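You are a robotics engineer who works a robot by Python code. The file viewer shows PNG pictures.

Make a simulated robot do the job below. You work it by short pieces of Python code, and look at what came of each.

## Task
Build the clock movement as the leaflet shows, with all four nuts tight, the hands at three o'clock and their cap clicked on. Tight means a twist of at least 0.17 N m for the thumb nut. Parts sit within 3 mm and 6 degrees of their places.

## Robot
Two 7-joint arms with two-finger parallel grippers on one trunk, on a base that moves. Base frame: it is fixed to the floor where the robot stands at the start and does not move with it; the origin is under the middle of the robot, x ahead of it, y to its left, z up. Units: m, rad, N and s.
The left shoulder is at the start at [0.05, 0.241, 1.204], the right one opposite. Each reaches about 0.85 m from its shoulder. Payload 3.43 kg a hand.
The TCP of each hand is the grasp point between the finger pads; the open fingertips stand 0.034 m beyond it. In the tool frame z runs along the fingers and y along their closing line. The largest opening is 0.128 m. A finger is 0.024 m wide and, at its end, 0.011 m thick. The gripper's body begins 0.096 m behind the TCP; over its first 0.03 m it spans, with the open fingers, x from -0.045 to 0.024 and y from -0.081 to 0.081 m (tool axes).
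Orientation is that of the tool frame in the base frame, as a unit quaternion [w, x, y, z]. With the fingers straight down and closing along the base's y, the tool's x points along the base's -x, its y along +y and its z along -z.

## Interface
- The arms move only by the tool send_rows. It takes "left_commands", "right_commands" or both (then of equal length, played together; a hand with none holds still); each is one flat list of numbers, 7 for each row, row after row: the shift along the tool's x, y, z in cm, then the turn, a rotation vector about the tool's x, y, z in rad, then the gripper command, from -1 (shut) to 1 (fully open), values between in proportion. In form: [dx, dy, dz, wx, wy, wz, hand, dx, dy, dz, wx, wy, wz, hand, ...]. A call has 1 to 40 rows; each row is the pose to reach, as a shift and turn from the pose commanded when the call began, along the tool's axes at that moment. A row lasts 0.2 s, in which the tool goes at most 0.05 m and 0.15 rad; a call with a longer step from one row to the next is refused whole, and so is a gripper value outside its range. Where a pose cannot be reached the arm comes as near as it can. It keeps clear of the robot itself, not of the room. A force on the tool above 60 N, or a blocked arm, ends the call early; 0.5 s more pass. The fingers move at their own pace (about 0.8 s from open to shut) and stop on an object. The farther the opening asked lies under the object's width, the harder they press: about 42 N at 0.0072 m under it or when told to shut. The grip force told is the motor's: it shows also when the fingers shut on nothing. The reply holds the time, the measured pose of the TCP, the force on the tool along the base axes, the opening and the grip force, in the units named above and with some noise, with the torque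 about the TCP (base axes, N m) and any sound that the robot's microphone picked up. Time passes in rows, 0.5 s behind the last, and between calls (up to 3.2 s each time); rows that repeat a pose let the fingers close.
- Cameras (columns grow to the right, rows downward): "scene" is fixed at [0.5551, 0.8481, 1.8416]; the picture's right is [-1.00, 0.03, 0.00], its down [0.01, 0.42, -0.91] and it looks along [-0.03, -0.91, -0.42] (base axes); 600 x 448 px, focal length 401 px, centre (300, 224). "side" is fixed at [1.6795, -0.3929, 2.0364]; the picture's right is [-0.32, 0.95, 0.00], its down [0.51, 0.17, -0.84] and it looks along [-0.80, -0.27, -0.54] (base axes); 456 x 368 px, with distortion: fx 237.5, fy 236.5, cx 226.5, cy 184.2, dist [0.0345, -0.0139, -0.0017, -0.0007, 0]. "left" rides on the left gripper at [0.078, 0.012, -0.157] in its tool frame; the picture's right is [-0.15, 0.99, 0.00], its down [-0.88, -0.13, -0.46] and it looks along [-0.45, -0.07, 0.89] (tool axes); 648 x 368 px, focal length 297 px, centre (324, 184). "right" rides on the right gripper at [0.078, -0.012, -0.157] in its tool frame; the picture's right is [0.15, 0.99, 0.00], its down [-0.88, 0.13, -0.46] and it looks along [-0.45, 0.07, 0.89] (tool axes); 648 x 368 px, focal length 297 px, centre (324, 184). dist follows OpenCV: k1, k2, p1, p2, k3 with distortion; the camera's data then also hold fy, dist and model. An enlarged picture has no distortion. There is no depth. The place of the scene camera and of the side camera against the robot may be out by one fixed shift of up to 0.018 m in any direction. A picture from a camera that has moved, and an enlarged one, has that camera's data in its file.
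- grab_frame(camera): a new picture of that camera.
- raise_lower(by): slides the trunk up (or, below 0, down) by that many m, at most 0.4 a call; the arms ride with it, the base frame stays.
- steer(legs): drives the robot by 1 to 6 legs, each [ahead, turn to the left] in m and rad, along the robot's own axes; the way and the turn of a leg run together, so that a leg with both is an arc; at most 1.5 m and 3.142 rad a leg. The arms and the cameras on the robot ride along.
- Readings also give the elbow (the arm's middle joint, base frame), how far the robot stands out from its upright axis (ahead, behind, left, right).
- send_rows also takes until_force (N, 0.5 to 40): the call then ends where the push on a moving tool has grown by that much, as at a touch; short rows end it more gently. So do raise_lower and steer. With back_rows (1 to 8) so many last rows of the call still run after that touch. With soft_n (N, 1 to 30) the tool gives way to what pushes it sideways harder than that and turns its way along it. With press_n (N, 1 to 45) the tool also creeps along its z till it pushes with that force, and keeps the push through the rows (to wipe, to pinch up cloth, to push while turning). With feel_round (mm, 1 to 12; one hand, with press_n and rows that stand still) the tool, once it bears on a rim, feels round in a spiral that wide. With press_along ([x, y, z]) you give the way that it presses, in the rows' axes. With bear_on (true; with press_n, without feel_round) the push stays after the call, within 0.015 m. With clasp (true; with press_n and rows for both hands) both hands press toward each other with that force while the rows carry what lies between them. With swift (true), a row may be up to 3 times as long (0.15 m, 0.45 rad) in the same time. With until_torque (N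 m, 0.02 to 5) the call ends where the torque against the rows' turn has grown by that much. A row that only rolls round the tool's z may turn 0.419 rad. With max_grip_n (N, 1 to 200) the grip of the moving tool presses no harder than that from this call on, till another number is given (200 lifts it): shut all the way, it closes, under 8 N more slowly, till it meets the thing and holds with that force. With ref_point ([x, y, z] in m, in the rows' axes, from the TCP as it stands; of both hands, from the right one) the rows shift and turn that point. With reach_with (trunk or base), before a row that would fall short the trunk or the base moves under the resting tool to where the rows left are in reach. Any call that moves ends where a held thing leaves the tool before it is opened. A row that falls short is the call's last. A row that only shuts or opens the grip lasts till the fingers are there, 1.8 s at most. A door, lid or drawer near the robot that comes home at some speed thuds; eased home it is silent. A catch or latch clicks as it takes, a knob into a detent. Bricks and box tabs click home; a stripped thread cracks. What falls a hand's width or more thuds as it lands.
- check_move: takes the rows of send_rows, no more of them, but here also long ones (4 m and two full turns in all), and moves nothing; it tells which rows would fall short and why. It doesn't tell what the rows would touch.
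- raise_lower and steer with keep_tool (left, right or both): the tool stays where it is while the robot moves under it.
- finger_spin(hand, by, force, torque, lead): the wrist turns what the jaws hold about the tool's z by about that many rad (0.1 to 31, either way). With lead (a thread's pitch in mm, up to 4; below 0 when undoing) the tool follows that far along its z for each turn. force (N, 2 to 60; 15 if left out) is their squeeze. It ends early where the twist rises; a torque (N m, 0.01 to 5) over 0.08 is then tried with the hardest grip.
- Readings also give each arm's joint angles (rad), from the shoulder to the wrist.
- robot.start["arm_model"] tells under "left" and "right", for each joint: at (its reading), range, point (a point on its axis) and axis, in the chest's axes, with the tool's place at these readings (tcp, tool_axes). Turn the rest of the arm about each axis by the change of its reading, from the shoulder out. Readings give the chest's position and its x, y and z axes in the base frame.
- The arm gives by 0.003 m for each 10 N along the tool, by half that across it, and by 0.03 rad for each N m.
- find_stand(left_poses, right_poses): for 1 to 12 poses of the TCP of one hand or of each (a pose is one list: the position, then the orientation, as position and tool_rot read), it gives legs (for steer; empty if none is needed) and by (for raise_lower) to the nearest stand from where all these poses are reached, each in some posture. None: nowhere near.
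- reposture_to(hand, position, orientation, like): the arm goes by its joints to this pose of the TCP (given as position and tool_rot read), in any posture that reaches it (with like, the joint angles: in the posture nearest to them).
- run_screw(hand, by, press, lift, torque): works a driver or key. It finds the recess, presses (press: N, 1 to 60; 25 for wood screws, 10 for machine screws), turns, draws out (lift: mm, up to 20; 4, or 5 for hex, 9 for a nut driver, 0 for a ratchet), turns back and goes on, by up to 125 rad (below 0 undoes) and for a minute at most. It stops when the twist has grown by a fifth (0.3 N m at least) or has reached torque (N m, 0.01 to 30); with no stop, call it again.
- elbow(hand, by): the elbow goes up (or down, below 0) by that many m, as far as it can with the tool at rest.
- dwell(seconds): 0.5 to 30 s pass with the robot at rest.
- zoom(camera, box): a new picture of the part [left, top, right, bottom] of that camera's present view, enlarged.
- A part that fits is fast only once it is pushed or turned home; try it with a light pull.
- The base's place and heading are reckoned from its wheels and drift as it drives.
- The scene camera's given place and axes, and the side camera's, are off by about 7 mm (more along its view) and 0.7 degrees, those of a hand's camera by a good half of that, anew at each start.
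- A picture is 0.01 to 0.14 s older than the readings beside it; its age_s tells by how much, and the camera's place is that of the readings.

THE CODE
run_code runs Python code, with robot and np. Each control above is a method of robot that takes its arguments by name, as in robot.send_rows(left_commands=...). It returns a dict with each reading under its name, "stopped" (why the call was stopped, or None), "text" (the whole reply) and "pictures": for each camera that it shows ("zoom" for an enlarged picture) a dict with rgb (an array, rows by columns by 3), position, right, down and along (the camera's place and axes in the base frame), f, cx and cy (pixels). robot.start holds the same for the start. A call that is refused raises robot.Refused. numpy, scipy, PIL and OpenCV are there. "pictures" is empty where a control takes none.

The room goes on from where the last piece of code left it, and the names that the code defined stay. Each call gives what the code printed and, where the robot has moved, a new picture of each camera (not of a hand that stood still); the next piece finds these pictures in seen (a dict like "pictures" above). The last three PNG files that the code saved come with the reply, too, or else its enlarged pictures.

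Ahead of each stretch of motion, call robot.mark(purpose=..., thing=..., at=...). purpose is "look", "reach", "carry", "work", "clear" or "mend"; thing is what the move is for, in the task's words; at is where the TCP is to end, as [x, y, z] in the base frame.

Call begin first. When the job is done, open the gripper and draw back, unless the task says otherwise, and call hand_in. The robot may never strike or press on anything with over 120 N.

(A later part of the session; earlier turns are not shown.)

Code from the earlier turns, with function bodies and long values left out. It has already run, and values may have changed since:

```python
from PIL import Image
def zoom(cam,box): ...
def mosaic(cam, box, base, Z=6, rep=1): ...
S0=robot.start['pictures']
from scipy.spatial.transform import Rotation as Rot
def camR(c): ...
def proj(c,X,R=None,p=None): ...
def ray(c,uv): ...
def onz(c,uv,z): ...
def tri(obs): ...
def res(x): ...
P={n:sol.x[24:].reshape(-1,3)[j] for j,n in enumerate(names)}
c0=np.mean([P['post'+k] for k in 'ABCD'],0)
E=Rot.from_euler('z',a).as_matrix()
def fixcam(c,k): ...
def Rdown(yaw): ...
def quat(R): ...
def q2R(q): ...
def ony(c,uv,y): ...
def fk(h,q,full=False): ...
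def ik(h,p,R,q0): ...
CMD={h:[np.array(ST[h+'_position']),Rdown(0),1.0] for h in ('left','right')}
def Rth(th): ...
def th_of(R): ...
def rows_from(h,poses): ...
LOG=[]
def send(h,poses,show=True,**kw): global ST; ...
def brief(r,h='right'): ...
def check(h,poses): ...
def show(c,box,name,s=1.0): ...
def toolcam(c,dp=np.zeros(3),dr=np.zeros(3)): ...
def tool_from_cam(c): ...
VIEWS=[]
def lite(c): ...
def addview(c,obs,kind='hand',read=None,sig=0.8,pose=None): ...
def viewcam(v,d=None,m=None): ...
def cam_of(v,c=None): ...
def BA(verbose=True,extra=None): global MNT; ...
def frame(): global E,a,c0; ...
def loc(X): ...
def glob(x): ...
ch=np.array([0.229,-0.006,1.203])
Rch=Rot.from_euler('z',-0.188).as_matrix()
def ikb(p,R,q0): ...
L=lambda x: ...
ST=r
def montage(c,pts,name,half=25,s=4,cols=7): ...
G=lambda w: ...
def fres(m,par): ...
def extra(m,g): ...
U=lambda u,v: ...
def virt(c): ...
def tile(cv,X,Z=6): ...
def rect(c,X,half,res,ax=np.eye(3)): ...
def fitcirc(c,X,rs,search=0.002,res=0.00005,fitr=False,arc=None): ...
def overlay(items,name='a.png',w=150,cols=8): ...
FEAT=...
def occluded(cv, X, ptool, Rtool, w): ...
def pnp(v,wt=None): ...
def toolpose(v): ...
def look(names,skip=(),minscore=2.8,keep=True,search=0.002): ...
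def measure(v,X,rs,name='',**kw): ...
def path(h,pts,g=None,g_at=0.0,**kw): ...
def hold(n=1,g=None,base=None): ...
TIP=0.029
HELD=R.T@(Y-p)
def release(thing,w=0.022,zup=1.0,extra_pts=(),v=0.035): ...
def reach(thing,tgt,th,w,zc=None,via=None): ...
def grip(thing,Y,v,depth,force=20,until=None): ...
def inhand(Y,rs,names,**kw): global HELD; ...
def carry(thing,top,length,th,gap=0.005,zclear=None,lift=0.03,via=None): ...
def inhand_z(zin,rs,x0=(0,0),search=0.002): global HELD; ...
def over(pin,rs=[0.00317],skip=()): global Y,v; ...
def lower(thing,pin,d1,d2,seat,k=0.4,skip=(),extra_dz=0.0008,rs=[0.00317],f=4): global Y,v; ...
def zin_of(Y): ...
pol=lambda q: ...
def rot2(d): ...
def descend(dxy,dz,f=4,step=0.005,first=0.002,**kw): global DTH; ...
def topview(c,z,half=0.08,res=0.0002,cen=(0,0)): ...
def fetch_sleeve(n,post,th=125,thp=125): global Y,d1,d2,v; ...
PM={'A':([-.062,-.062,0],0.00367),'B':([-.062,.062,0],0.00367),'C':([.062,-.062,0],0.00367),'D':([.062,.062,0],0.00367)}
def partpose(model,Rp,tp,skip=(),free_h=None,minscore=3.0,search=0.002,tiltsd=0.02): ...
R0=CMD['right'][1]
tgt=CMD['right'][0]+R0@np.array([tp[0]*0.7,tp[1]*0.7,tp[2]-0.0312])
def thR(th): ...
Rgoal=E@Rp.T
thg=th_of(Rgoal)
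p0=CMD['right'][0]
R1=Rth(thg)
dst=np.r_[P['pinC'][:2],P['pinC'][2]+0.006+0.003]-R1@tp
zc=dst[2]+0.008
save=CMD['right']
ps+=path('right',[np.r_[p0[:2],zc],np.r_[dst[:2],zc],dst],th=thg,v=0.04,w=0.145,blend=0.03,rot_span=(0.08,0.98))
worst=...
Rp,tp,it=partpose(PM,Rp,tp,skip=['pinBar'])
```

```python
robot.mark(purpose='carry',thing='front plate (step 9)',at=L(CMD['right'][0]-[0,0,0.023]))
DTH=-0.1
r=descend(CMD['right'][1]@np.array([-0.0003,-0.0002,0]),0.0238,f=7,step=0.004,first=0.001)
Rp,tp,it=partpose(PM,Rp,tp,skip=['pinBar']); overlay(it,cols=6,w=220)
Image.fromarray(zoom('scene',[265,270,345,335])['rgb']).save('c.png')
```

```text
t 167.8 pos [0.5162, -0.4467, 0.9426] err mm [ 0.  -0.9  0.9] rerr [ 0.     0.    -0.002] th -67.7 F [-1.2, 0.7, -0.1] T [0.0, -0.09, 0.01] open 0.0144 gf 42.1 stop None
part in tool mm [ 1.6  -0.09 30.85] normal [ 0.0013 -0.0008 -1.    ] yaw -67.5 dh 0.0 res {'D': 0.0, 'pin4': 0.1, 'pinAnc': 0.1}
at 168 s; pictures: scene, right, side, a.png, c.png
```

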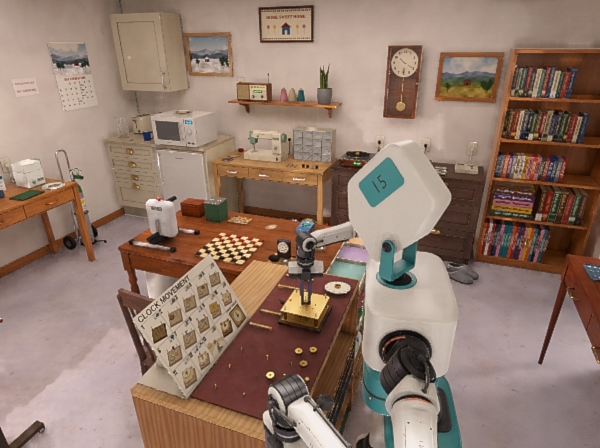

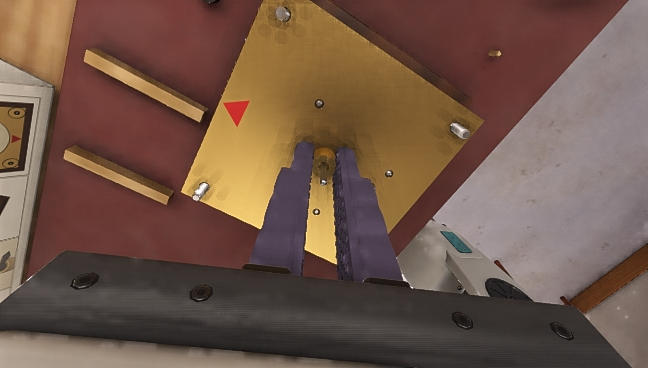

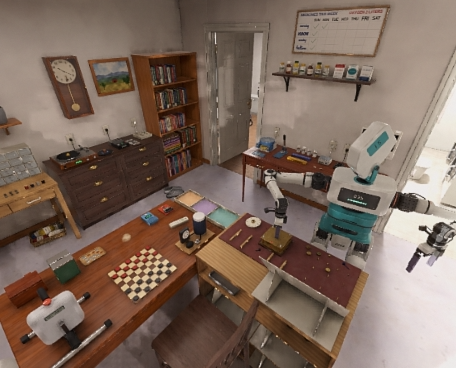

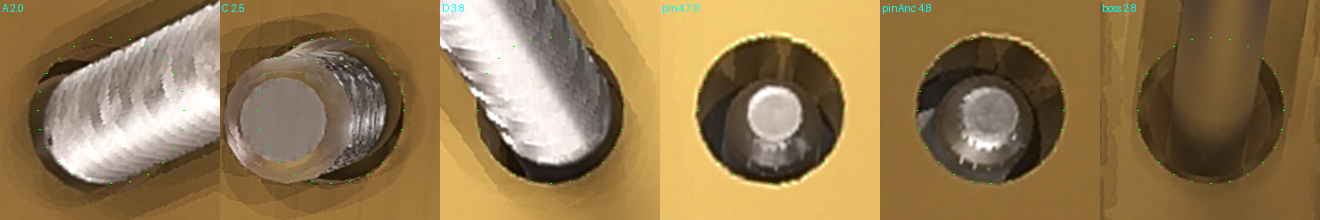

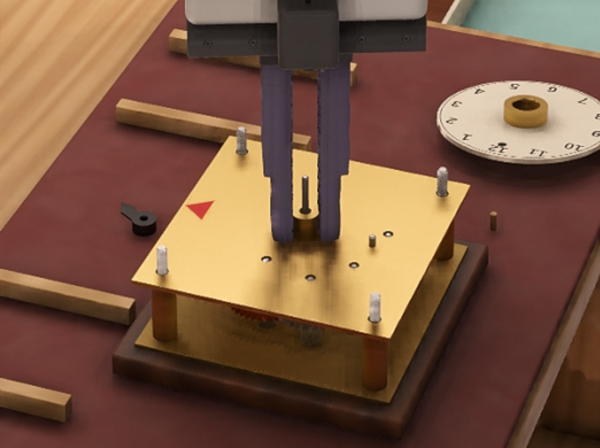

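```python
release('front plate (step 9)',w=0.026,zup=0.998)
v=look(['postA','postB','postC','postD','pinC'])
p,R=toolpose(v)
Rq,tq,it=partpose(PM,R.T@E,R.T@(np.r_[c0[:2],0.9128]-p),skip=['A','B','C','D','boss'],tiltsd=0.002); print(loc(p+R@tq))
zt_=zoom('right',[415,85,469,116]); Image.fromarray(zt_['rgb']).save('b.png')
reach('thumb nut (step 10)',P['nut1']+[0,0,TIP+0.016],30,0.036)
v=look([])
for n in ['nut1','nut2','nut3']:
    for rs in ([0.0037],[0.0118]):
        try: measure(v,P[n],rs,n,fitr=True)
        except Exception as e: print(n,'not seen')
overlay(v['items'],w=200)
```

```text
t 169.7 pos [0.5154, -0.4459, 0.9989] err mm [-0.8 -0.1  0.9] rerr [ 0.    -0.003 -0.002] th -67.7 F [-0.7, -0.4, -0.1] T [-0.01, -0.02, 0.0] open 0.0256 gf 0.1 stop None
pnp [ 0.8 -0.4 -0.6 -0.3 -0.2  0.5] {'postC': (-0.2, 0.2), 'postD': (0.2, -0.2), 'pinC': (-0.1, -0.3)}
bias mm [-0.71  0.6   0.11] rot [-0.0003 -0.0021 -0.0014]
part in tool mm [ 2.66 -0.52 85.14] normal [ 0.0004 -0.0021 -1.    ] yaw -67.48 dh 0.0 res {'pinBar': 0.1, 'pin4': 0.1, 'pinAnc': 0.1}
[ 0.0002 -0.0002  0.913 ]
t 173.9 pos [0.4973, -0.2429, 0.9103] err mm [ 0.5  0.6 -0.7] rerr [ 0.002  0.    -0.   ] th 30.0 F [0.2, 0.6, -1.1] T [0.03, 0.03, -0.03] open 0.0359 gf 0.1 stop None
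pnp [0. 0. 0. 0. 0. 0.] {}
bias mm [ 0.02  0.33 -0.8 ] rot [ 0.0007  0.0012 -0.0021]
nut1 moved mm [-0.2  -0.02  0.  ] score 3.8 r [3.92] in tool mm [-0.22  0.35 44.2 ]
nut1 moved mm [-0.17 -0.09  0.  ] score 3.1 r [12.26] in tool mm [-0.2   0.43 44.2 ]
nut2 moved mm [-0.34 -0.03  0.  ] score 5.5 r [3.29] in tool mm [50.44  2.46 44.26]
nut2 moved mm [-0.5 -0.1  0. ] score 3.0 r [12.27] in tool mm [50.27  2.52 44.26]
nut3 moved mm [-0.03 -0.17  0.  ] score 4.5 r [3.29] in tool mm [ 44.45 -58.52  44.1 ]
nut3 moved mm [-0.14 -0.06  0.  ] score 3.9 r [12.33] in tool mm [ 44.37 -58.65  44.1 ]
at 174 s; pictures: scene, right, side, b.png, a.png
```

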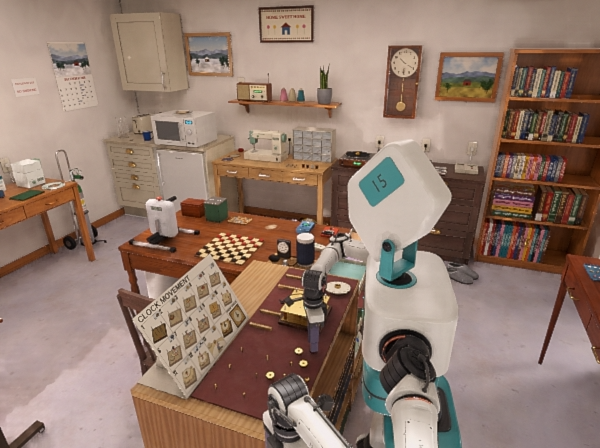

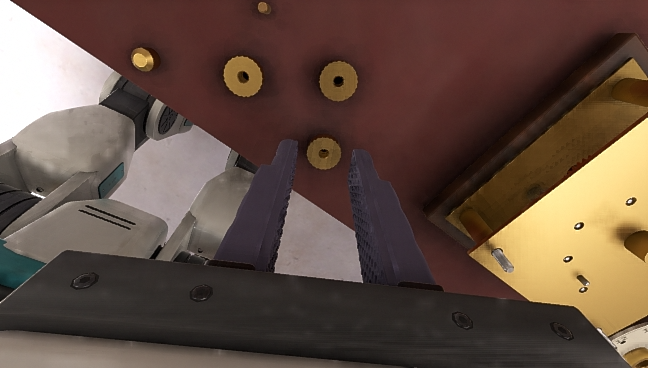

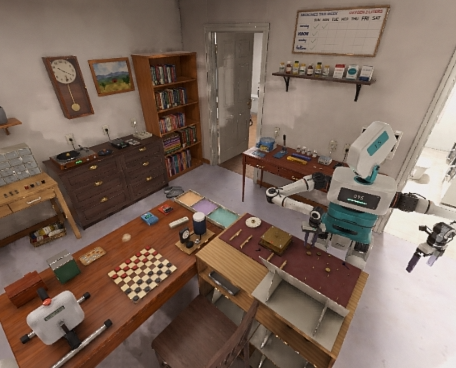

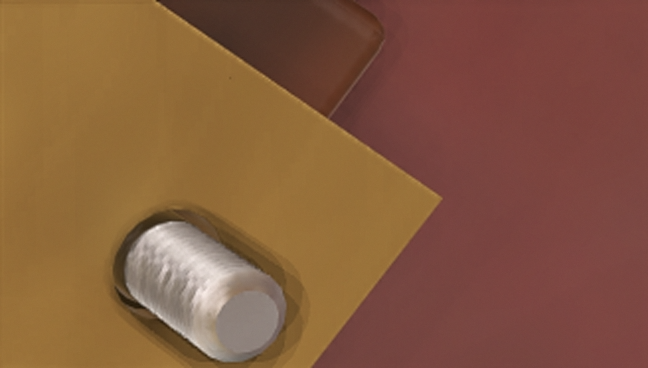

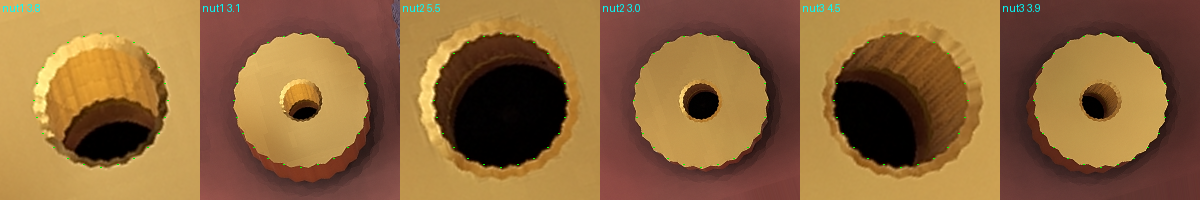

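```python
NUTS=['nut1','nut2','nut3','nut4']
for k in NUTS: FEAT[k]=(0,[0.0039,0.0123])
NH=0.014; PLATE=0.913
v['items']=[]; Y=measure(v,P['nut1'],[0.0039,0.0123],'nut1')
grip('thumb nut (step 10)',Y,v,0.0095,force=20); NUTS.remove('nut1')
it,s=inhand_z(zin_of(Y),[0.0039])
assert 0.020<ST['right_opening']<0.026 and s>2.2
Image.fromarray(np.hstack([it[1]['rgb'],zoom('scene',[290,335,340,372])['rgb'][40:408]])).save('b.png')
BASE=['postA','postB','postC','postD','pinC']
carry('thumb nut (step 10)',P['postA'],NH,110,gap=0.005,zclear=P['postA'][2]+0.014,lift=0.02)
d1,d2=over('postA',rs=[0.0039])
Image.fromarray(zoom('scene',[305,275,355,312])['rgb']).save('c.png')
```

```text
nut1 moved mm [-0.2  -0.01  0.  ] score 3.5 r [ 3.92 12.34] in tool mm [-0.22  0.35 44.2 ]
t 176.7 pos [0.497, -0.2436, 0.8842] err mm [ 0.5  0.2 -1.8] rerr [ 0.002  0.    -0.   ] th 30.0 F [0.2, 0.2, 0.2] T [-0.01, -0.03, 0.02] open 0.0228 gf 20.6 stop None
z [0.8861 0.8842 0.8864]
held [-0.1965 -0.1006 19.5446] 2.7 [3.9164]
t 181.0 pos [0.4367, -0.4827, 0.9696] err mm [ 0.8 -0.1  2. ] rerr [-0.001  0.004  0.001] th 110.1 F [0.1, -0.1, -0.9] T [-0.01, -0.02, 0.01] open 0.0228 gf 20.2 stop None
held [-0.2109 -0.1124 19.5446] 6.0 [3.8969]
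pnp [-0.1 -0.8 -0.5  0.1  0.1 -0.2] {'postC': (0.5, -0.6), 'postD': (0.0, 0.3), 'pinC': (-0.4, 0.2)}
bias mm [ 1.02 -0.32  1.41] rot [-0.0009  0.0042  0.0008]
to pin mm: seen [ -0.92   0.35 -20.41] by command [  0.01   0.01 -19.  ]
at 181 s; pictures: scene, right, side, b.png, a.png, c.png
```

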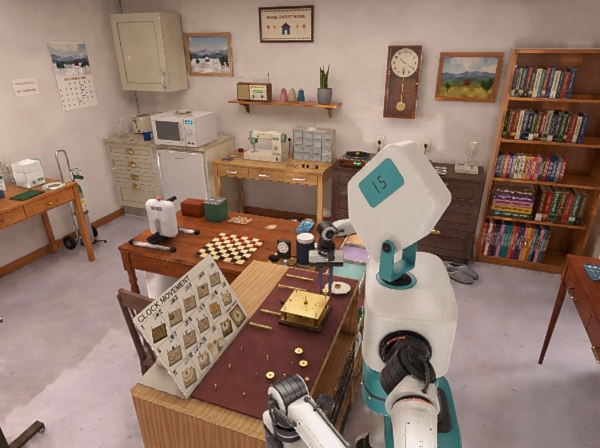

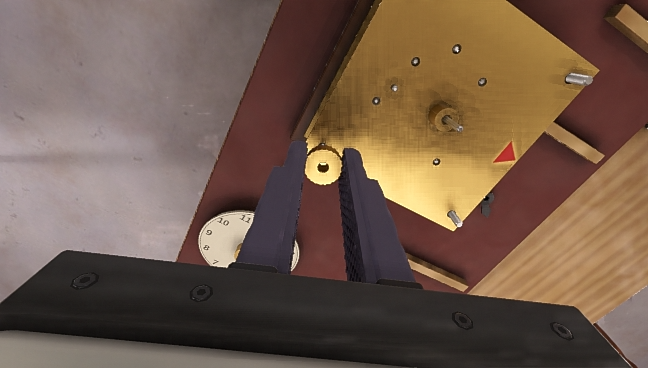

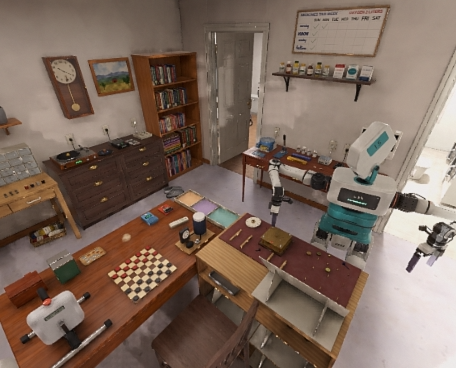

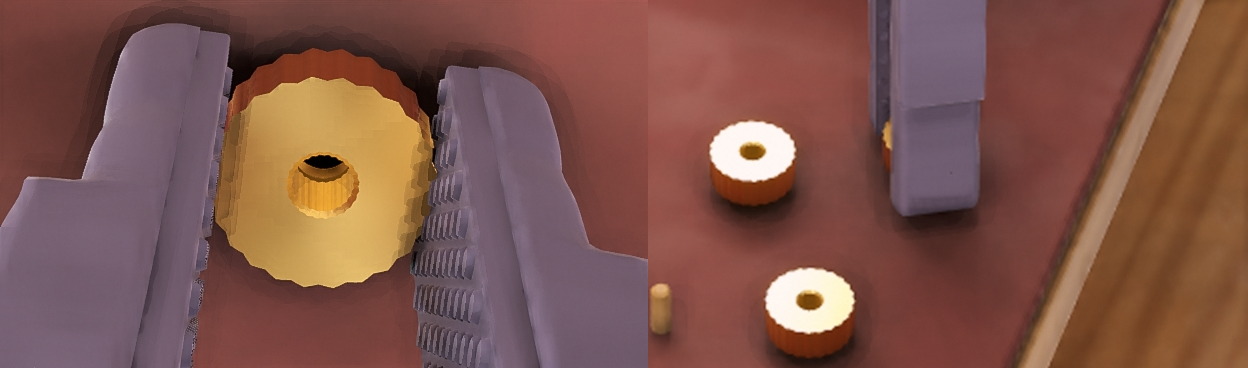

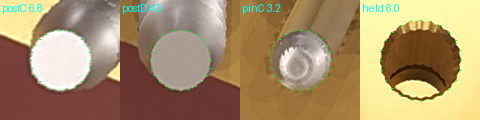

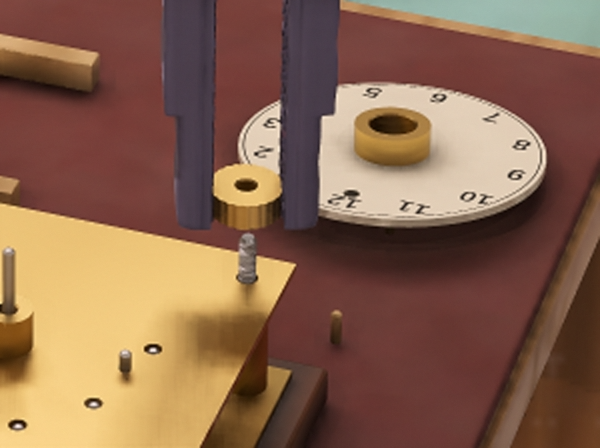

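```python
NSEAT=PLATE+NH
def nut_down(post,k=0.65):
    global v,Y
    dz=Y[2]-NSEAT
    robot.mark(purpose='carry',thing='thumb nut (step 10)',at=L(CMD['right'][0]-[0,0,dz]))
    r=descend(k*d1+(1-k)*d2,dz,f=3,step=0.003)
    it,s=inhand_z(HELD[2],[0.0039],HELD[:2])
    v=look(BASE,skip=[post]); p,R=toolpose(v); Y=p+R@HELD
    print('over seat mm',round((Y[2]-NSEAT)*1e3,2),'off pin',((Y-P[post])*1e3)[:2].round(2)); return it
it=nut_down('postA')
Image.fromarray(np.hstack([it[1]['rgb'],zoom('scene',[305,280,355,317])['rgb'][40:408]])).save('b.png')
```

```text
t 183.2 pos [0.4353, -0.4823, 0.9471] err mm [0.  0.1 2. ] rerr [-0.001  0.001  0.001] th 110.1 F [0.3, -0.2, 0.4] T [-0.03, -0.05, 0.04] open 0.0228 gf 21.3 stop stopped in row 8 (right hand): the force on the tool changed by as much as was asked; the commanded pose now lies on the row's line, as far along as the tool got
clock: 183.2
left_position: [0.5692, 0.294, 1.0001]
left_tool_rot: [0.0, -0.301, 0.954, 0.0]
left_force: [0.2, 0.2, 0.5]
left_ft_torque: [0.0, -0.02, -0.02]
left_opening: 0.1278
left_grasp_force: 0.1
left_joint angles: [2.016, 1.641, -1.855, 2.395, 1.669, -1.698, 1.566]
left_elbow: [0.3843, 0.5271, 1.1945]
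right_position: [0.4353, -0.4823, 0.9471]
right_tool_rot: [0.0, 0.715, 0.699, -0.001]
right_
held [-0.1991 -0.0995 19.5446] 6.3 [3.8881]
pnp [-0.   0.1 -0.4 -0.1  0.3  0.4] {'postC': (0.2, -0.2), 'postD': (-0.0, 0.1), 'pinC': (-0.1, -0.1)}
bias mm [ 0.67 -0.17  1.17] rot [-0.0014  0.0023  0.001 ]
over seat mm 1.72 off pin [0.03 0.03]
at 183 s; pictures: scene, right, side, b.png
```

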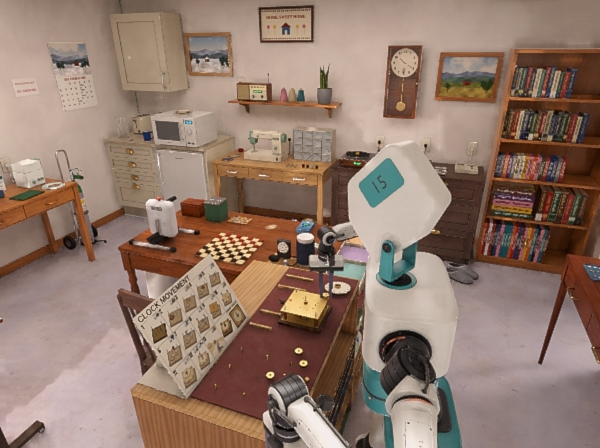

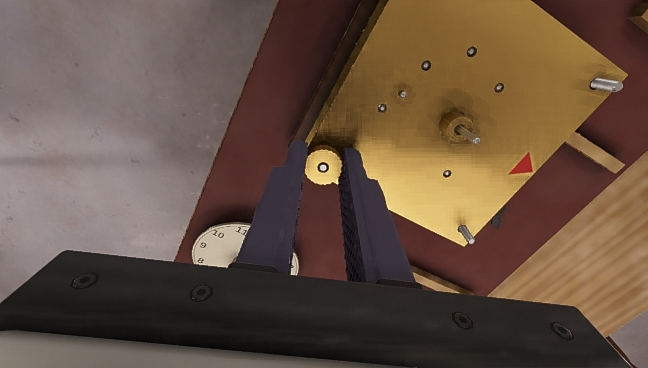

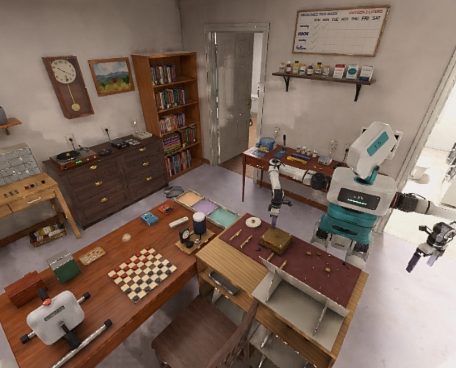

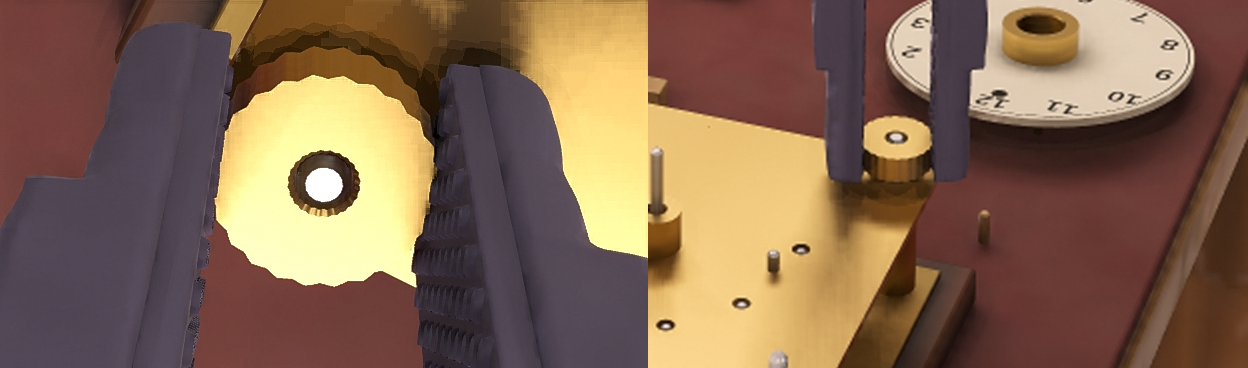

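```python
def spin(by=20,torque=0.25,force=15):
    global ST
    robot.mark(purpose='work',thing='thumb nut (step 10)',at=L(CMD['right'][0]-[0,0,0.002]))
    r=robot.finger_spin(hand='right',by=by,force=force,torque=torque,lead=1.0); ST=r; LOG.append(r)
    print({k:x for k,x in r.items() if not k.startswith(('left_','right_','chest','text','pictures','trunk','robot','stands'))})
    print(r['text'].split('clock:')[0][:600]); brief(r); print(r['right_joint angles']); return r
r=spin()
```

```text
{'stopped': None, 'clock': 242.3, 'fingers rolled': 19.548, 'strokes': 7}

t 242.3 pos [0.4359, -0.482, 0.944] err mm [ 0.6  0.4 -3.1] rerr [-0.    -0.007  2.435] th -110.5 F [1.0, 0.0, 1.4] T [0.01, 0.02, -0.02] open 0.0361 gf 0.1 stop None
[0.314, 1.923, -0.599, 2.22, -1.447, 1.159, 2.578]
at 242 s; pictures: scene, right, side
```

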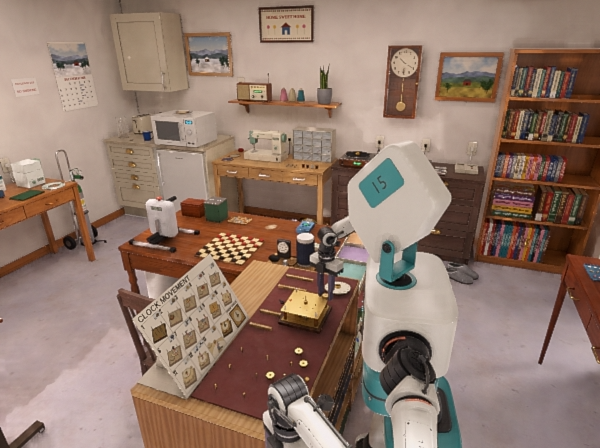

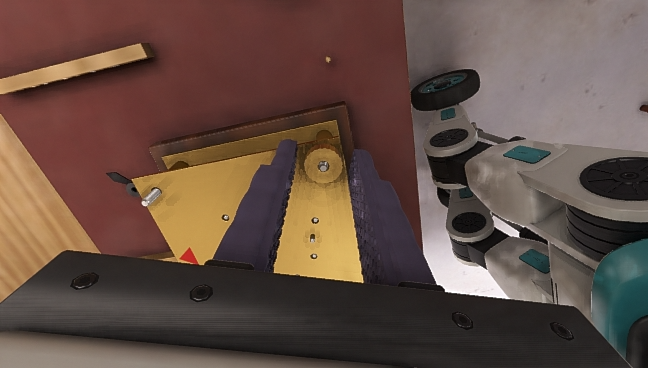

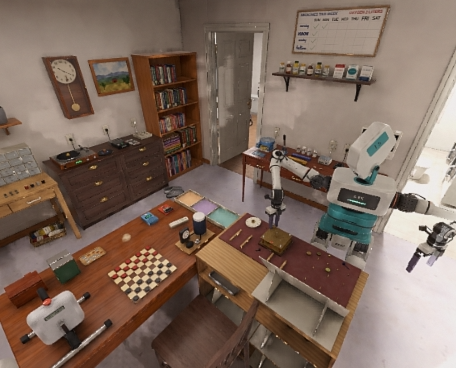

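```python
print(r['text'][-700:])
CMD['right']=[np.array([0.4353,-0.4824,0.9440]),Rth(th_of(q2R(ST['right_tool_rot']))),G(0.036)]
v=look(BASE+['pinBar','pin4','pinAnc','pinEsc'],skip=[])
Yn=measure(v,np.r_[P['postA'][:2],0.926],[0.0123],'nut')
Yp=measure(v,P['postA'],[0.002],'post')
overlay(v['items'])
Image.fromarray(np.hstack([zoom('right',[275,130,375,192])['rgb'],zoom('scene',[305,280,355,317])['rgb'][40:408]])).save('b.png')
Image.fromarray(zoom('side',[255,215,295,247])['rgb']).save('c.png')
```

```text
, -1.855, 2.395, 1.67, -1.7, 1.567]
left_elbow: [0.3841, 0.5253, 1.1943]
right_position: [0.4359, -0.482, 0.944]
right_tool_rot: [0.002, -0.408, 0.913, 0.002]
right_force: [1.0, 0.0, 1.4]
right_mean force: [0.36, -0.08, 0.24]
right_ft_torque: [0.01, 0.02, -0.02]
right_opening: 0.0361
right_grasp_force: 0.1
right_joint angles: [0.314, 1.923, -0.599, 2.22, -1.447, 1.159, 2.578]
right_elbow: [0.1618, -0.5406, 1.2958]
trunk travel left (down, up): [-0.373, 0.028]
robot x, y, heading: [0.2282, -0.0042, -0.19]
stands out: [0.36, 0.28, 0.615, 0.604]
chest position: [0.2304, -0.0063, 1.201]
chest axes: [[0.9821, -0.1884, 0.0], [0.1884, 0.9821, 0.0], [0.0, 0.0, 1.0]]
fingers rolled: 19.548
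strokes: 7
pnp [ 0.6  0.   0.2  0.7 -0.6  0. ] {'postA': (0.1, -0.6), 'postC': (0.2, 0.1), 'pinAnc': (-3.7, 1.3)}
bias mm [0.91 0.2  1.14] rot [ 0.0046 -0.0034 -0.0013]
nut moved mm [-0.02 -0.03  0.  ] score 2.9 r [12.32] in tool mm [ 0.88 -0.1  19.13]
post moved mm [0.04 0.06 0.  ] score 5.3 r [1.98] in tool mm [ 0.74 -0.08 16.08]
at 242 s; pictures: a.png, b.png, c.png
```

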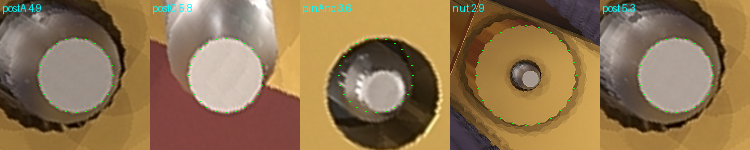

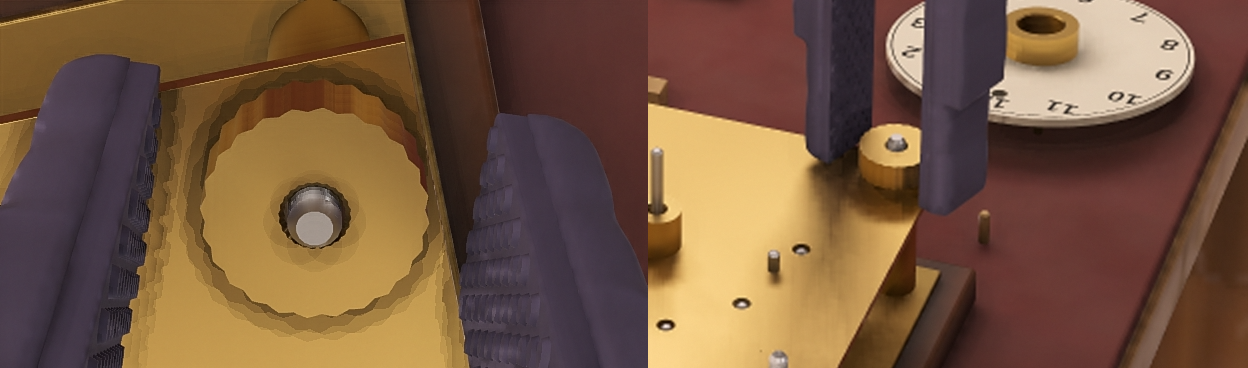

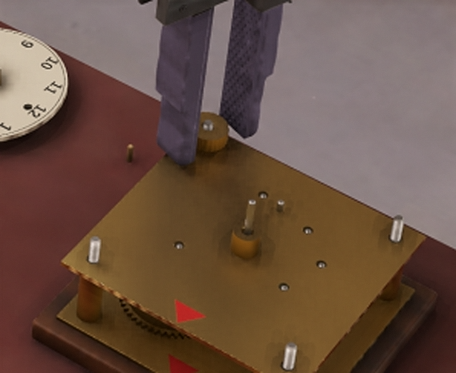

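```python
tgt=CMD['right'][0]+[-0.0003,0,0.0010]
robot.mark(purpose='work',thing='thumb nut (step 10)',at=L(tgt))
t0=th_of(CMD['right'][1])
ps=[(CMD['right'][0]+(tgt-CMD['right'][0])*k/10,Rth(t0+(100-t0)*k/10),G(0.036)) for k in range(1,11)]
print(check('right',ps))
try: send('right',ps)
except robot.Refused as e:
    print('refused',e); send('right',path('right',[tgt],th=100,w=0.145))
print(ST['right_joint angles'],ST['right_elbow'])
r=spin(by=13)
```

```text
every row is in reach
t 244.8 pos [0.4358, -0.4831, 0.9459] err mm [ 0.8 -0.7  0.9] rerr [ 0.003 -0.003 -0.004] th 99.8 F [-0.7, 0.0, -0.2] T [0.01, 0.01, -0.01] open 0.0361 gf 0.0 stop None
[0.421, 1.878, -0.668, 2.22, -1.471, 1.218, -1.091] [0.158, -0.5436, 1.2806]
{'stopped': 'the twist at the wrist rose to the torque asked for', 'clock': 293.4, 'fingers rolled': 9.18, 'strokes': 6}

t 293.4 pos [0.4369, -0.4834, 0.9453] err mm [ 1.9 -1.   0.3] rerr [ 0.01  -0.001 -1.832] th -5.0 F [-0.5, -0.2, 0.3] T [0.02, 0.01, 0.02] open 0.0373 gf 0.0 stop the twist at the wrist rose to the torque asked for
[0.325, 1.92, -0.606, 2.218, -1.449, 1.162, 0.735]
at 293 s; pictures: scene, right, side
```

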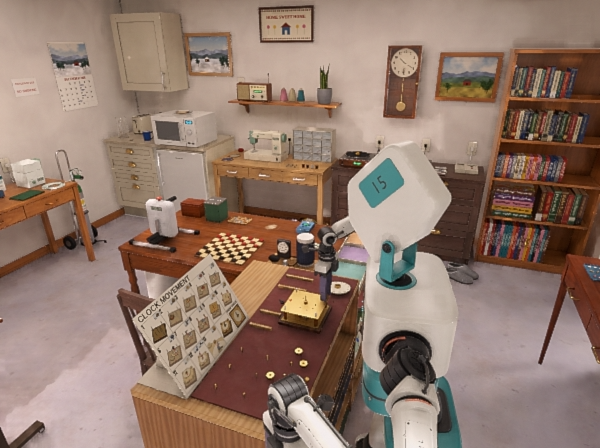

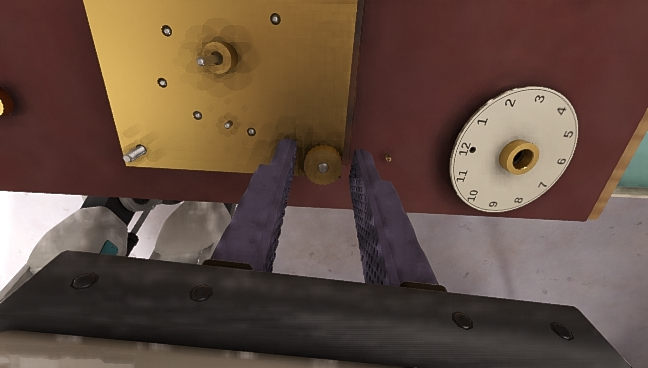

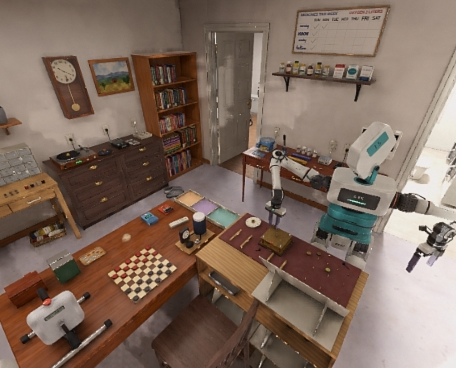

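```python
print([l for l in r['text'].split('\n') if not l.startswith(('left_','right_','chest','trunk','robot','stands'))])
def resync(g=None):
    gg=robot.grab_frame(camera='right')['pictures']['right']; pc,Rc_=tool_from_cam(gg)
    R=q2R(ST['right_tool_rot']); CMD['right']=[(pc+np.array(ST['right_position']))/2,Rth(th_of(R)),G(ST['right_opening']) if g is None else g]
resync()
for n in ['pinBar','pin3','pin4','pinEsc','pinAnc']:
    P['h'+n]=np.r_[P[n][:2],PLATE]; FEAT['h'+n]=(0,[0.003])
HOLES=['h'+n for n in ['pinBar','pin3','pin4','pinEsc','pinAnc']]
v=look(BASE+HOLES)
def nut_height(v,post):
    cv=cam_of(v); out=[]
    t=tile(cv,P[post]); Yp,s,_=fitcirc(t,P[post],[0.002])
    Yn,s2,rr=fitcirc(t,np.r_[P[post][:2],0.9248],[0.0039,0.01233]); d=(Yn-cv['position']); d=d/d[2]
    dz=((Yp-Yn)[:2]@d[:2])/(d[:2]@d[:2]); print(post,'nut top under post tip mm',round((Yp[2]-Yn[2]-dz)*1e3,2),'scores',round(s,1),round(s2,1)); return t
t=nut_height(v,'postA')
for n,rs in [('dial',[0.0125]),('dial',[0.0088]),('dialhole',[0.003])]: measure(v,P[n],rs,n,fitr=True)
overlay(v['items'],cols=11,w=120)
md=mosaic('right',[440,78,590,220],S0['right']); vd=v; Image.fromarray(md['rgb']).save('c.png')
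Image.fromarray(np.hstack([t['rgb'],zoom('scene',[305,280,355,317])['rgb'][40:408]])).save('b.png')
```

```text
['clock: 293.4', 'fingers rolled: 9.18', 'strokes: 6', 'stopped: the twist at the wrist rose to the torque asked for']
pnp [-1.   0.2 -0.6  0.2  1.   3.3] {'postB': (0.8, -3.4), 'pinC': (2.8, -2.8), 'hpinBar': (-0.7, -0.3), 'hpin3': (-0.6, 0.4), 'hpin4': (-0.0, 0.5), 'hpinEsc': (0.1, 0.5), 'hpinAnc': (-0.2, 0.5)}
bias mm [-0.98  0.2  -0.64] rot [ 0.005  -0.0063  0.0019]
postA nut top under post tip mm 3.28 scores 2.7 2.4
dial moved mm [0.51 0.92 0.  ] score 1.8 r [11.54] in tool mm [  6.95 162.75  68.33]
dial moved mm [ 2.13 -1.35  0.  ] score 2.7 r [9.5] in tool mm [  9.41 164.07  68.33]
dialhole moved mm [ 1.06 -0.3   0.  ] score 6.1 r [2.79] in tool mm [  9.19 123.29  75.44]
at 293 s; pictures: a.png, c.png, b.png
```

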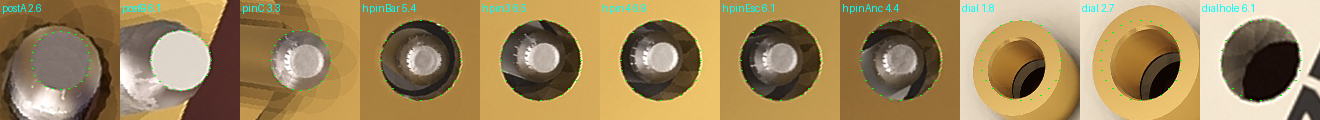

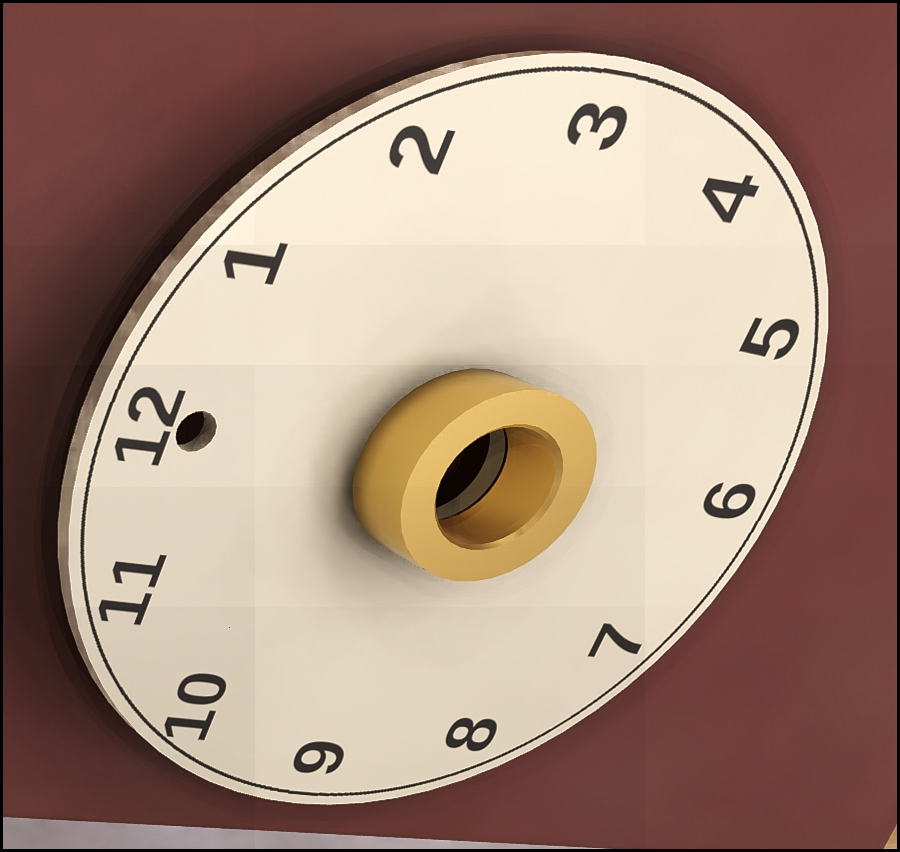

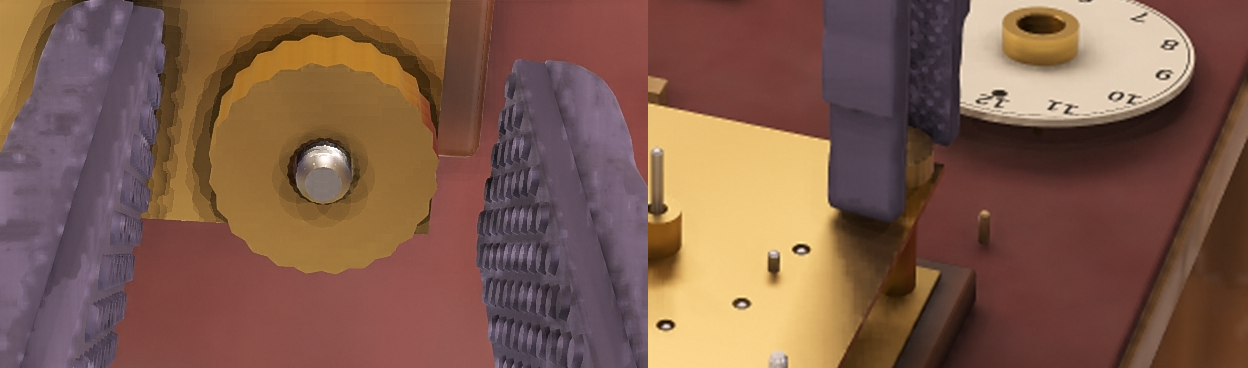

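```python
VIEWS[:]=[x for x in VIEWS if not any(k.startswith('hpin') for k in x['obs'])]
print(CMD['right'][0])
CMD['right'][0]=toolpose(v)[0]*[1,1,0]+[0,0,0.9445]
release('thumb nut (step 10)',w=0.0373,zup=0.99)
tgt=P['nut4']+[0,0,TIP+0.016]
pp=path('right',[np.r_[tgt[:2],0.99],tgt],th=45,v=0.045,blend=0.05); print(check('right',pp))
qs=np.array(ST['right_joint angles']); print(qs)
t2=P['nut4']+[0,0,0.11]
qt,e=ikb(t2,Rth(45),[1.45,0.7,-1.55,1.8,-1.6,1.5,0.6]); print(qt,e)
for t in np.linspace(0,1,9):
    p,R,pts=fk('right',qs+(qt-qs)*t,True); print(loc(Rch@p+ch).round(3),(Rch@R[:,2]).round(2),(Rch@pts[3]+ch).round(2))
```

```text
[ 0.4369 -0.4833  0.9458]
t 294.4 pos [0.4338, -0.4826, 0.9902] err mm [-2.1  0.5  0.2] rerr [ 0.002 -0.009 -0.002] th -5.1 F [0.7, 0.2, 0.0] T [-0.02, 0.02, 0.0] open 0.0373 gf 0.1 stop None
every row is in reach
[ 0.396  1.993 -0.545  2.224 -1.318  1.244  0.688]
[ 1.5629  0.3677 -1.5327  1.7332 -1.5724  1.6067  0.7649] 1.0594138303654191e-05
[-0.063 -0.061  0.992] [ 0.01  0.   -1.  ] [ 0.15 -0.53  1.32]
[-0.047 -0.029  0.967] [ 0.05  0.14 -0.99] [ 0.16 -0.55  1.26]
[-0.03   0.017  0.947] [ 0.06  0.26 -0.96] [ 0.19 -0.56  1.2 ]
[-0.014  0.074  0.936] [ 0.05  0.34 -0.94] [ 0.24 -0.56  1.16]
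[-0.002  0.135  0.933] [ 0.01  0.38 -0.92] [ 0.3  -0.55  1.14]
[0.004 0.197 0.938] [-0.04  0.37 -0.93] [ 0.36 -0.53  1.13]
[0.005 0.253 0.948] [-0.07  0.29 -0.95] [ 0.42 -0.49  1.14]
[0.002 0.302 0.961] [-0.06  0.17 -0.98] [ 0.47 -0.45  1.16]
[-0.     0.341  0.976] [ 0.  0. -1.] [ 0.51 -0.4   1.2 ]
at 294 s; pictures: scene, right, side
```

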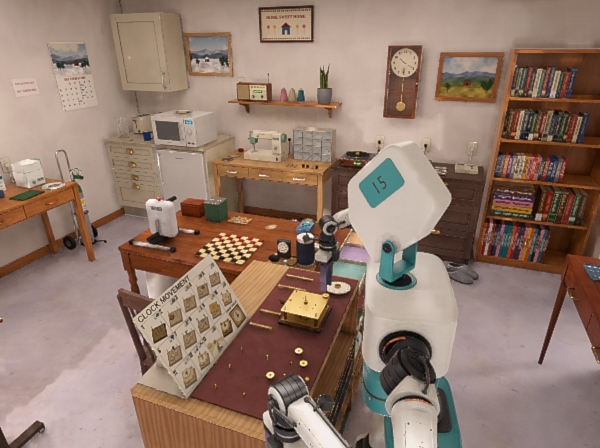

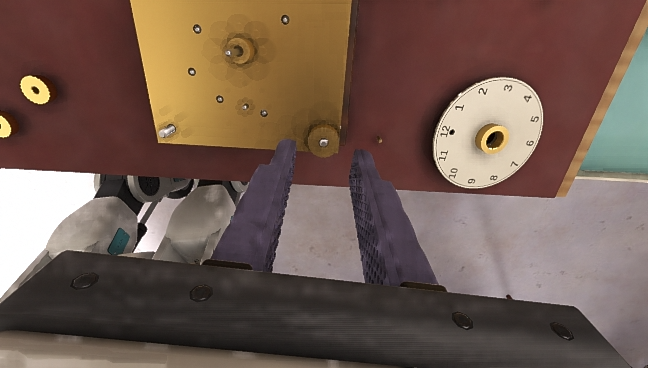

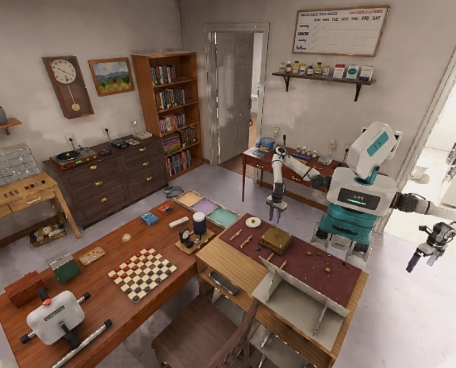

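```python
def to_nut(n,th=45):
    global v,Y
    reach('thumb nut (step 10)',P[n]+[0,0,TIP+0.016],th,0.036)
    print(ST['right_joint angles'],ST['right_elbow'])
    v=look([]); Y=measure(v,P[n],[0.0039,0.0123],n); overlay(v['items'],'b.png')
    assert float(v['items'][-1][0].split()[-1])>2.2 and np.linalg.norm(Y-P[n])<0.0018
to_nut('nut4')
```

```text
t 299.6 pos [0.6409, -0.1301, 0.9147] err mm [ 0.5 -0.5  3.6] rerr [ 0.001 -0.006 -0.005] th 44.7 F [0.2, 0.5, 0.0] T [0.0, 0.01, -0.01] open 0.0361 gf 0.1 stop None
[1.431, 0.361, -1.559, 1.721, -1.709, 1.552, 0.763] [0.5078, -0.3991, 1.1578]
pnp [0. 0. 0. 0. 0. 0.] {}
bias mm [ 0.73 -0.15  3.78] rot [ 0.0016 -0.0053 -0.0059]
nut4 moved mm [ 0.12 -0.46  0.  ] score 3.0 r [ 3.94 12.23] in tool mm [-0.95  0.01 48.77]
at 300 s; pictures: scene, right, side, b.png
```

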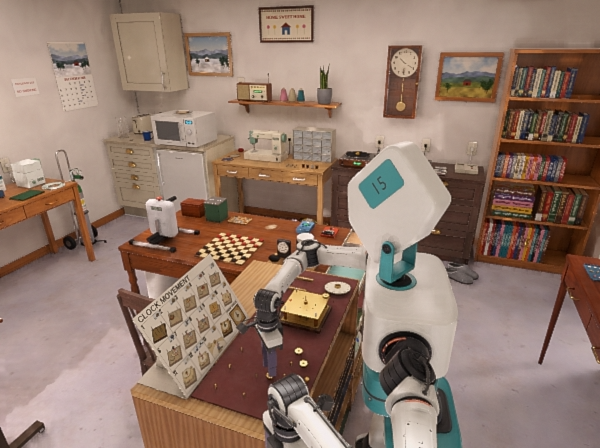

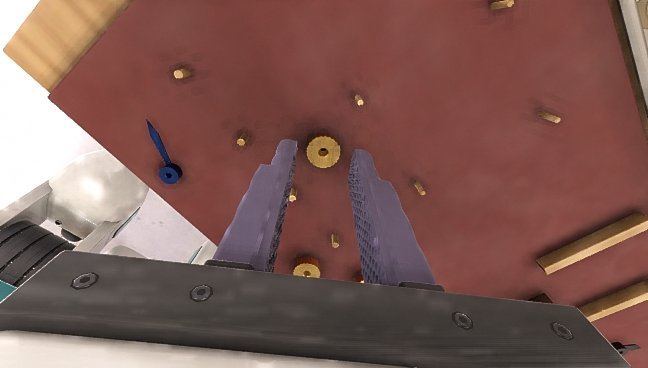

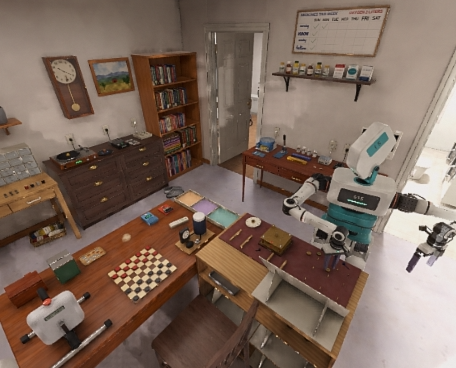

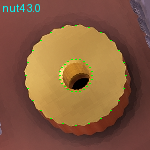

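```python
CMD['right'][0]=CMD['right'][0]+[0.0002,0,0.0022]
CMD['right'][1]=Rot.from_rotvec([0.001,-0.004,-0.003]).as_matrix()@CMD['right'][1]
def grip(thing,Y,v,depth,force=20,th=None,kz=0.6):
    p,R=toolpose(v); bias=p-CMD['right'][0]
    tgt=Y+[0,0,TIP-depth]-bias*[0.7,0.7,kz]
    robot.mark(purpose='reach',thing=thing,at=L(tgt))
    ps=path('right',[tgt],v=0.012,R1=Rth(th_of(CMD['right'][1]) if th is None else th))
    return send('right',ps+hold(1,base=ps)+hold(1,-1,ps),max_grip_n=force)
def take_nut(n,post,th):
    global d1,d2
    grip('thumb nut (step 10)',Y,v,0.0085,force=12); NUTS.remove(n)
    it,s=inhand_z(zin_of(Y),[0.0039])
    assert 0.020<ST['right_opening']<0.026 and s>2.2
    carry('thumb nut (step 10)',P[post],NH,th,gap=0.004,zclear=P['postA'][2]+0.014 if post!='postC' else None,lift=0.02)
    d1,d2=over(post,rs=[0.0039]); print(ST['right_joint angles'])
take_nut('nut4','postD',170)
```

```text
t 302.0 pos [0.6416, -0.1302, 0.8868] err mm [ 1.4 -0.2  1.1] rerr [ 0.001 -0.006 -0.002] th 44.7 F [-0.6, 0.0, 1.3] T [0.0, -0.01, -0.02] open 0.024 gf 11.2 stop None
z [0.8867 0.8868 0.8861]
held [-0.4838 -0.12   20.3903] 2.1 [3.8991]
Traceback (most recent call last):
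  File "code73", line 17, in <module>
    take_nut('nut4','postD',170)
    ~~~~~~~~^^^^^^^^^^^^^^^^^^^^
  File "code73", line 14, in take_nut
    assert 0.020<ST['right_opening']<0.026 and s>2.2
           ^^^^^^^^^^^^^^^^^^^^^^^^^^^^^^^^^^^^^^^^^
AssertionError
at 302 s; pictures: scene, right, side, 753_zoom.png
```

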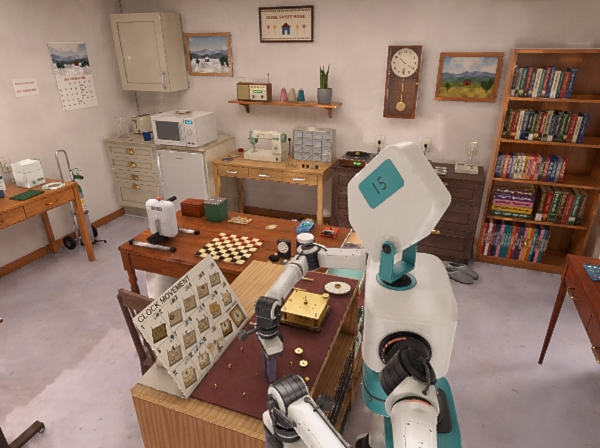

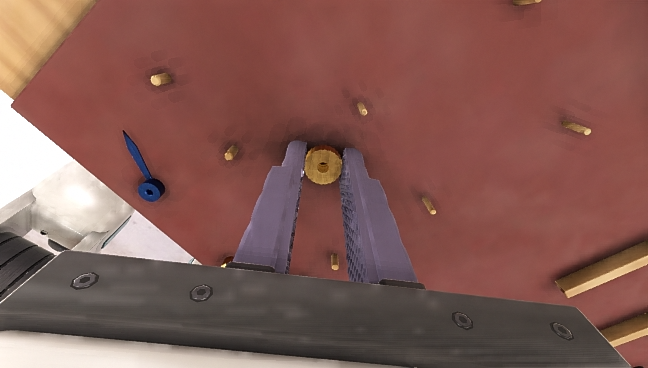

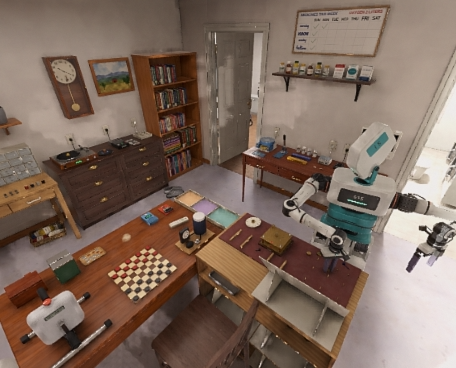

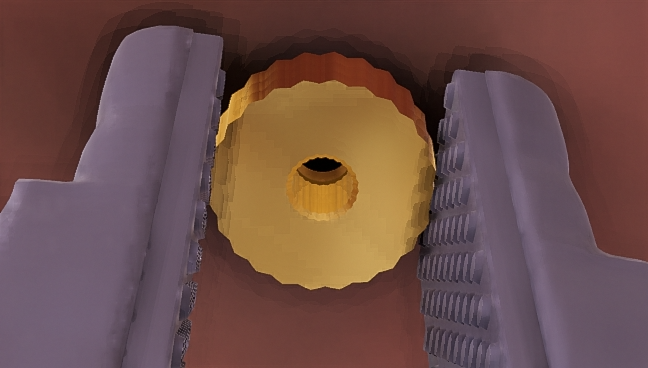

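```python
carry('thumb nut (step 10)',P['postD'],NH,165,gap=0.004,zclear=P['postA'][2]+0.014,lift=0.02)
d1,d2=over('postD',rs=[0.0039]); print(ST['right_joint angles'])
```

```text
t 307.8 pos [0.5966, -0.4129, 0.9676] err mm [ 0.4 -0.8  0.2] rerr [ 0.003 -0.003 -0.004] th 164.8 F [-0.9, 1.1, 0.5] T [0.0, 0.01, 0.02] open 0.024 gf 10.7 stop None
held [-0.4643 -0.1242 20.3903] 2.5 [3.9041]
pnp [ 0.9 -0.5 -0.1  0.6 -0.1  1.5] {'postC': (0.3, -0.1), 'pinC': (-0.2, 0.3)}
bias mm [ 1.81 -1.24  0.24] rot [ 0.005  -0.0032 -0.0026]
to pin mm: seen [ -1.86   1.13 -18.24] by command [  0.02  -0.01 -18.  ]
[1.475, 1.133, -1.445, 1.857, -1.597, 1.614, -1.972]
at 308 s; pictures: scene, right, side, a.png
```

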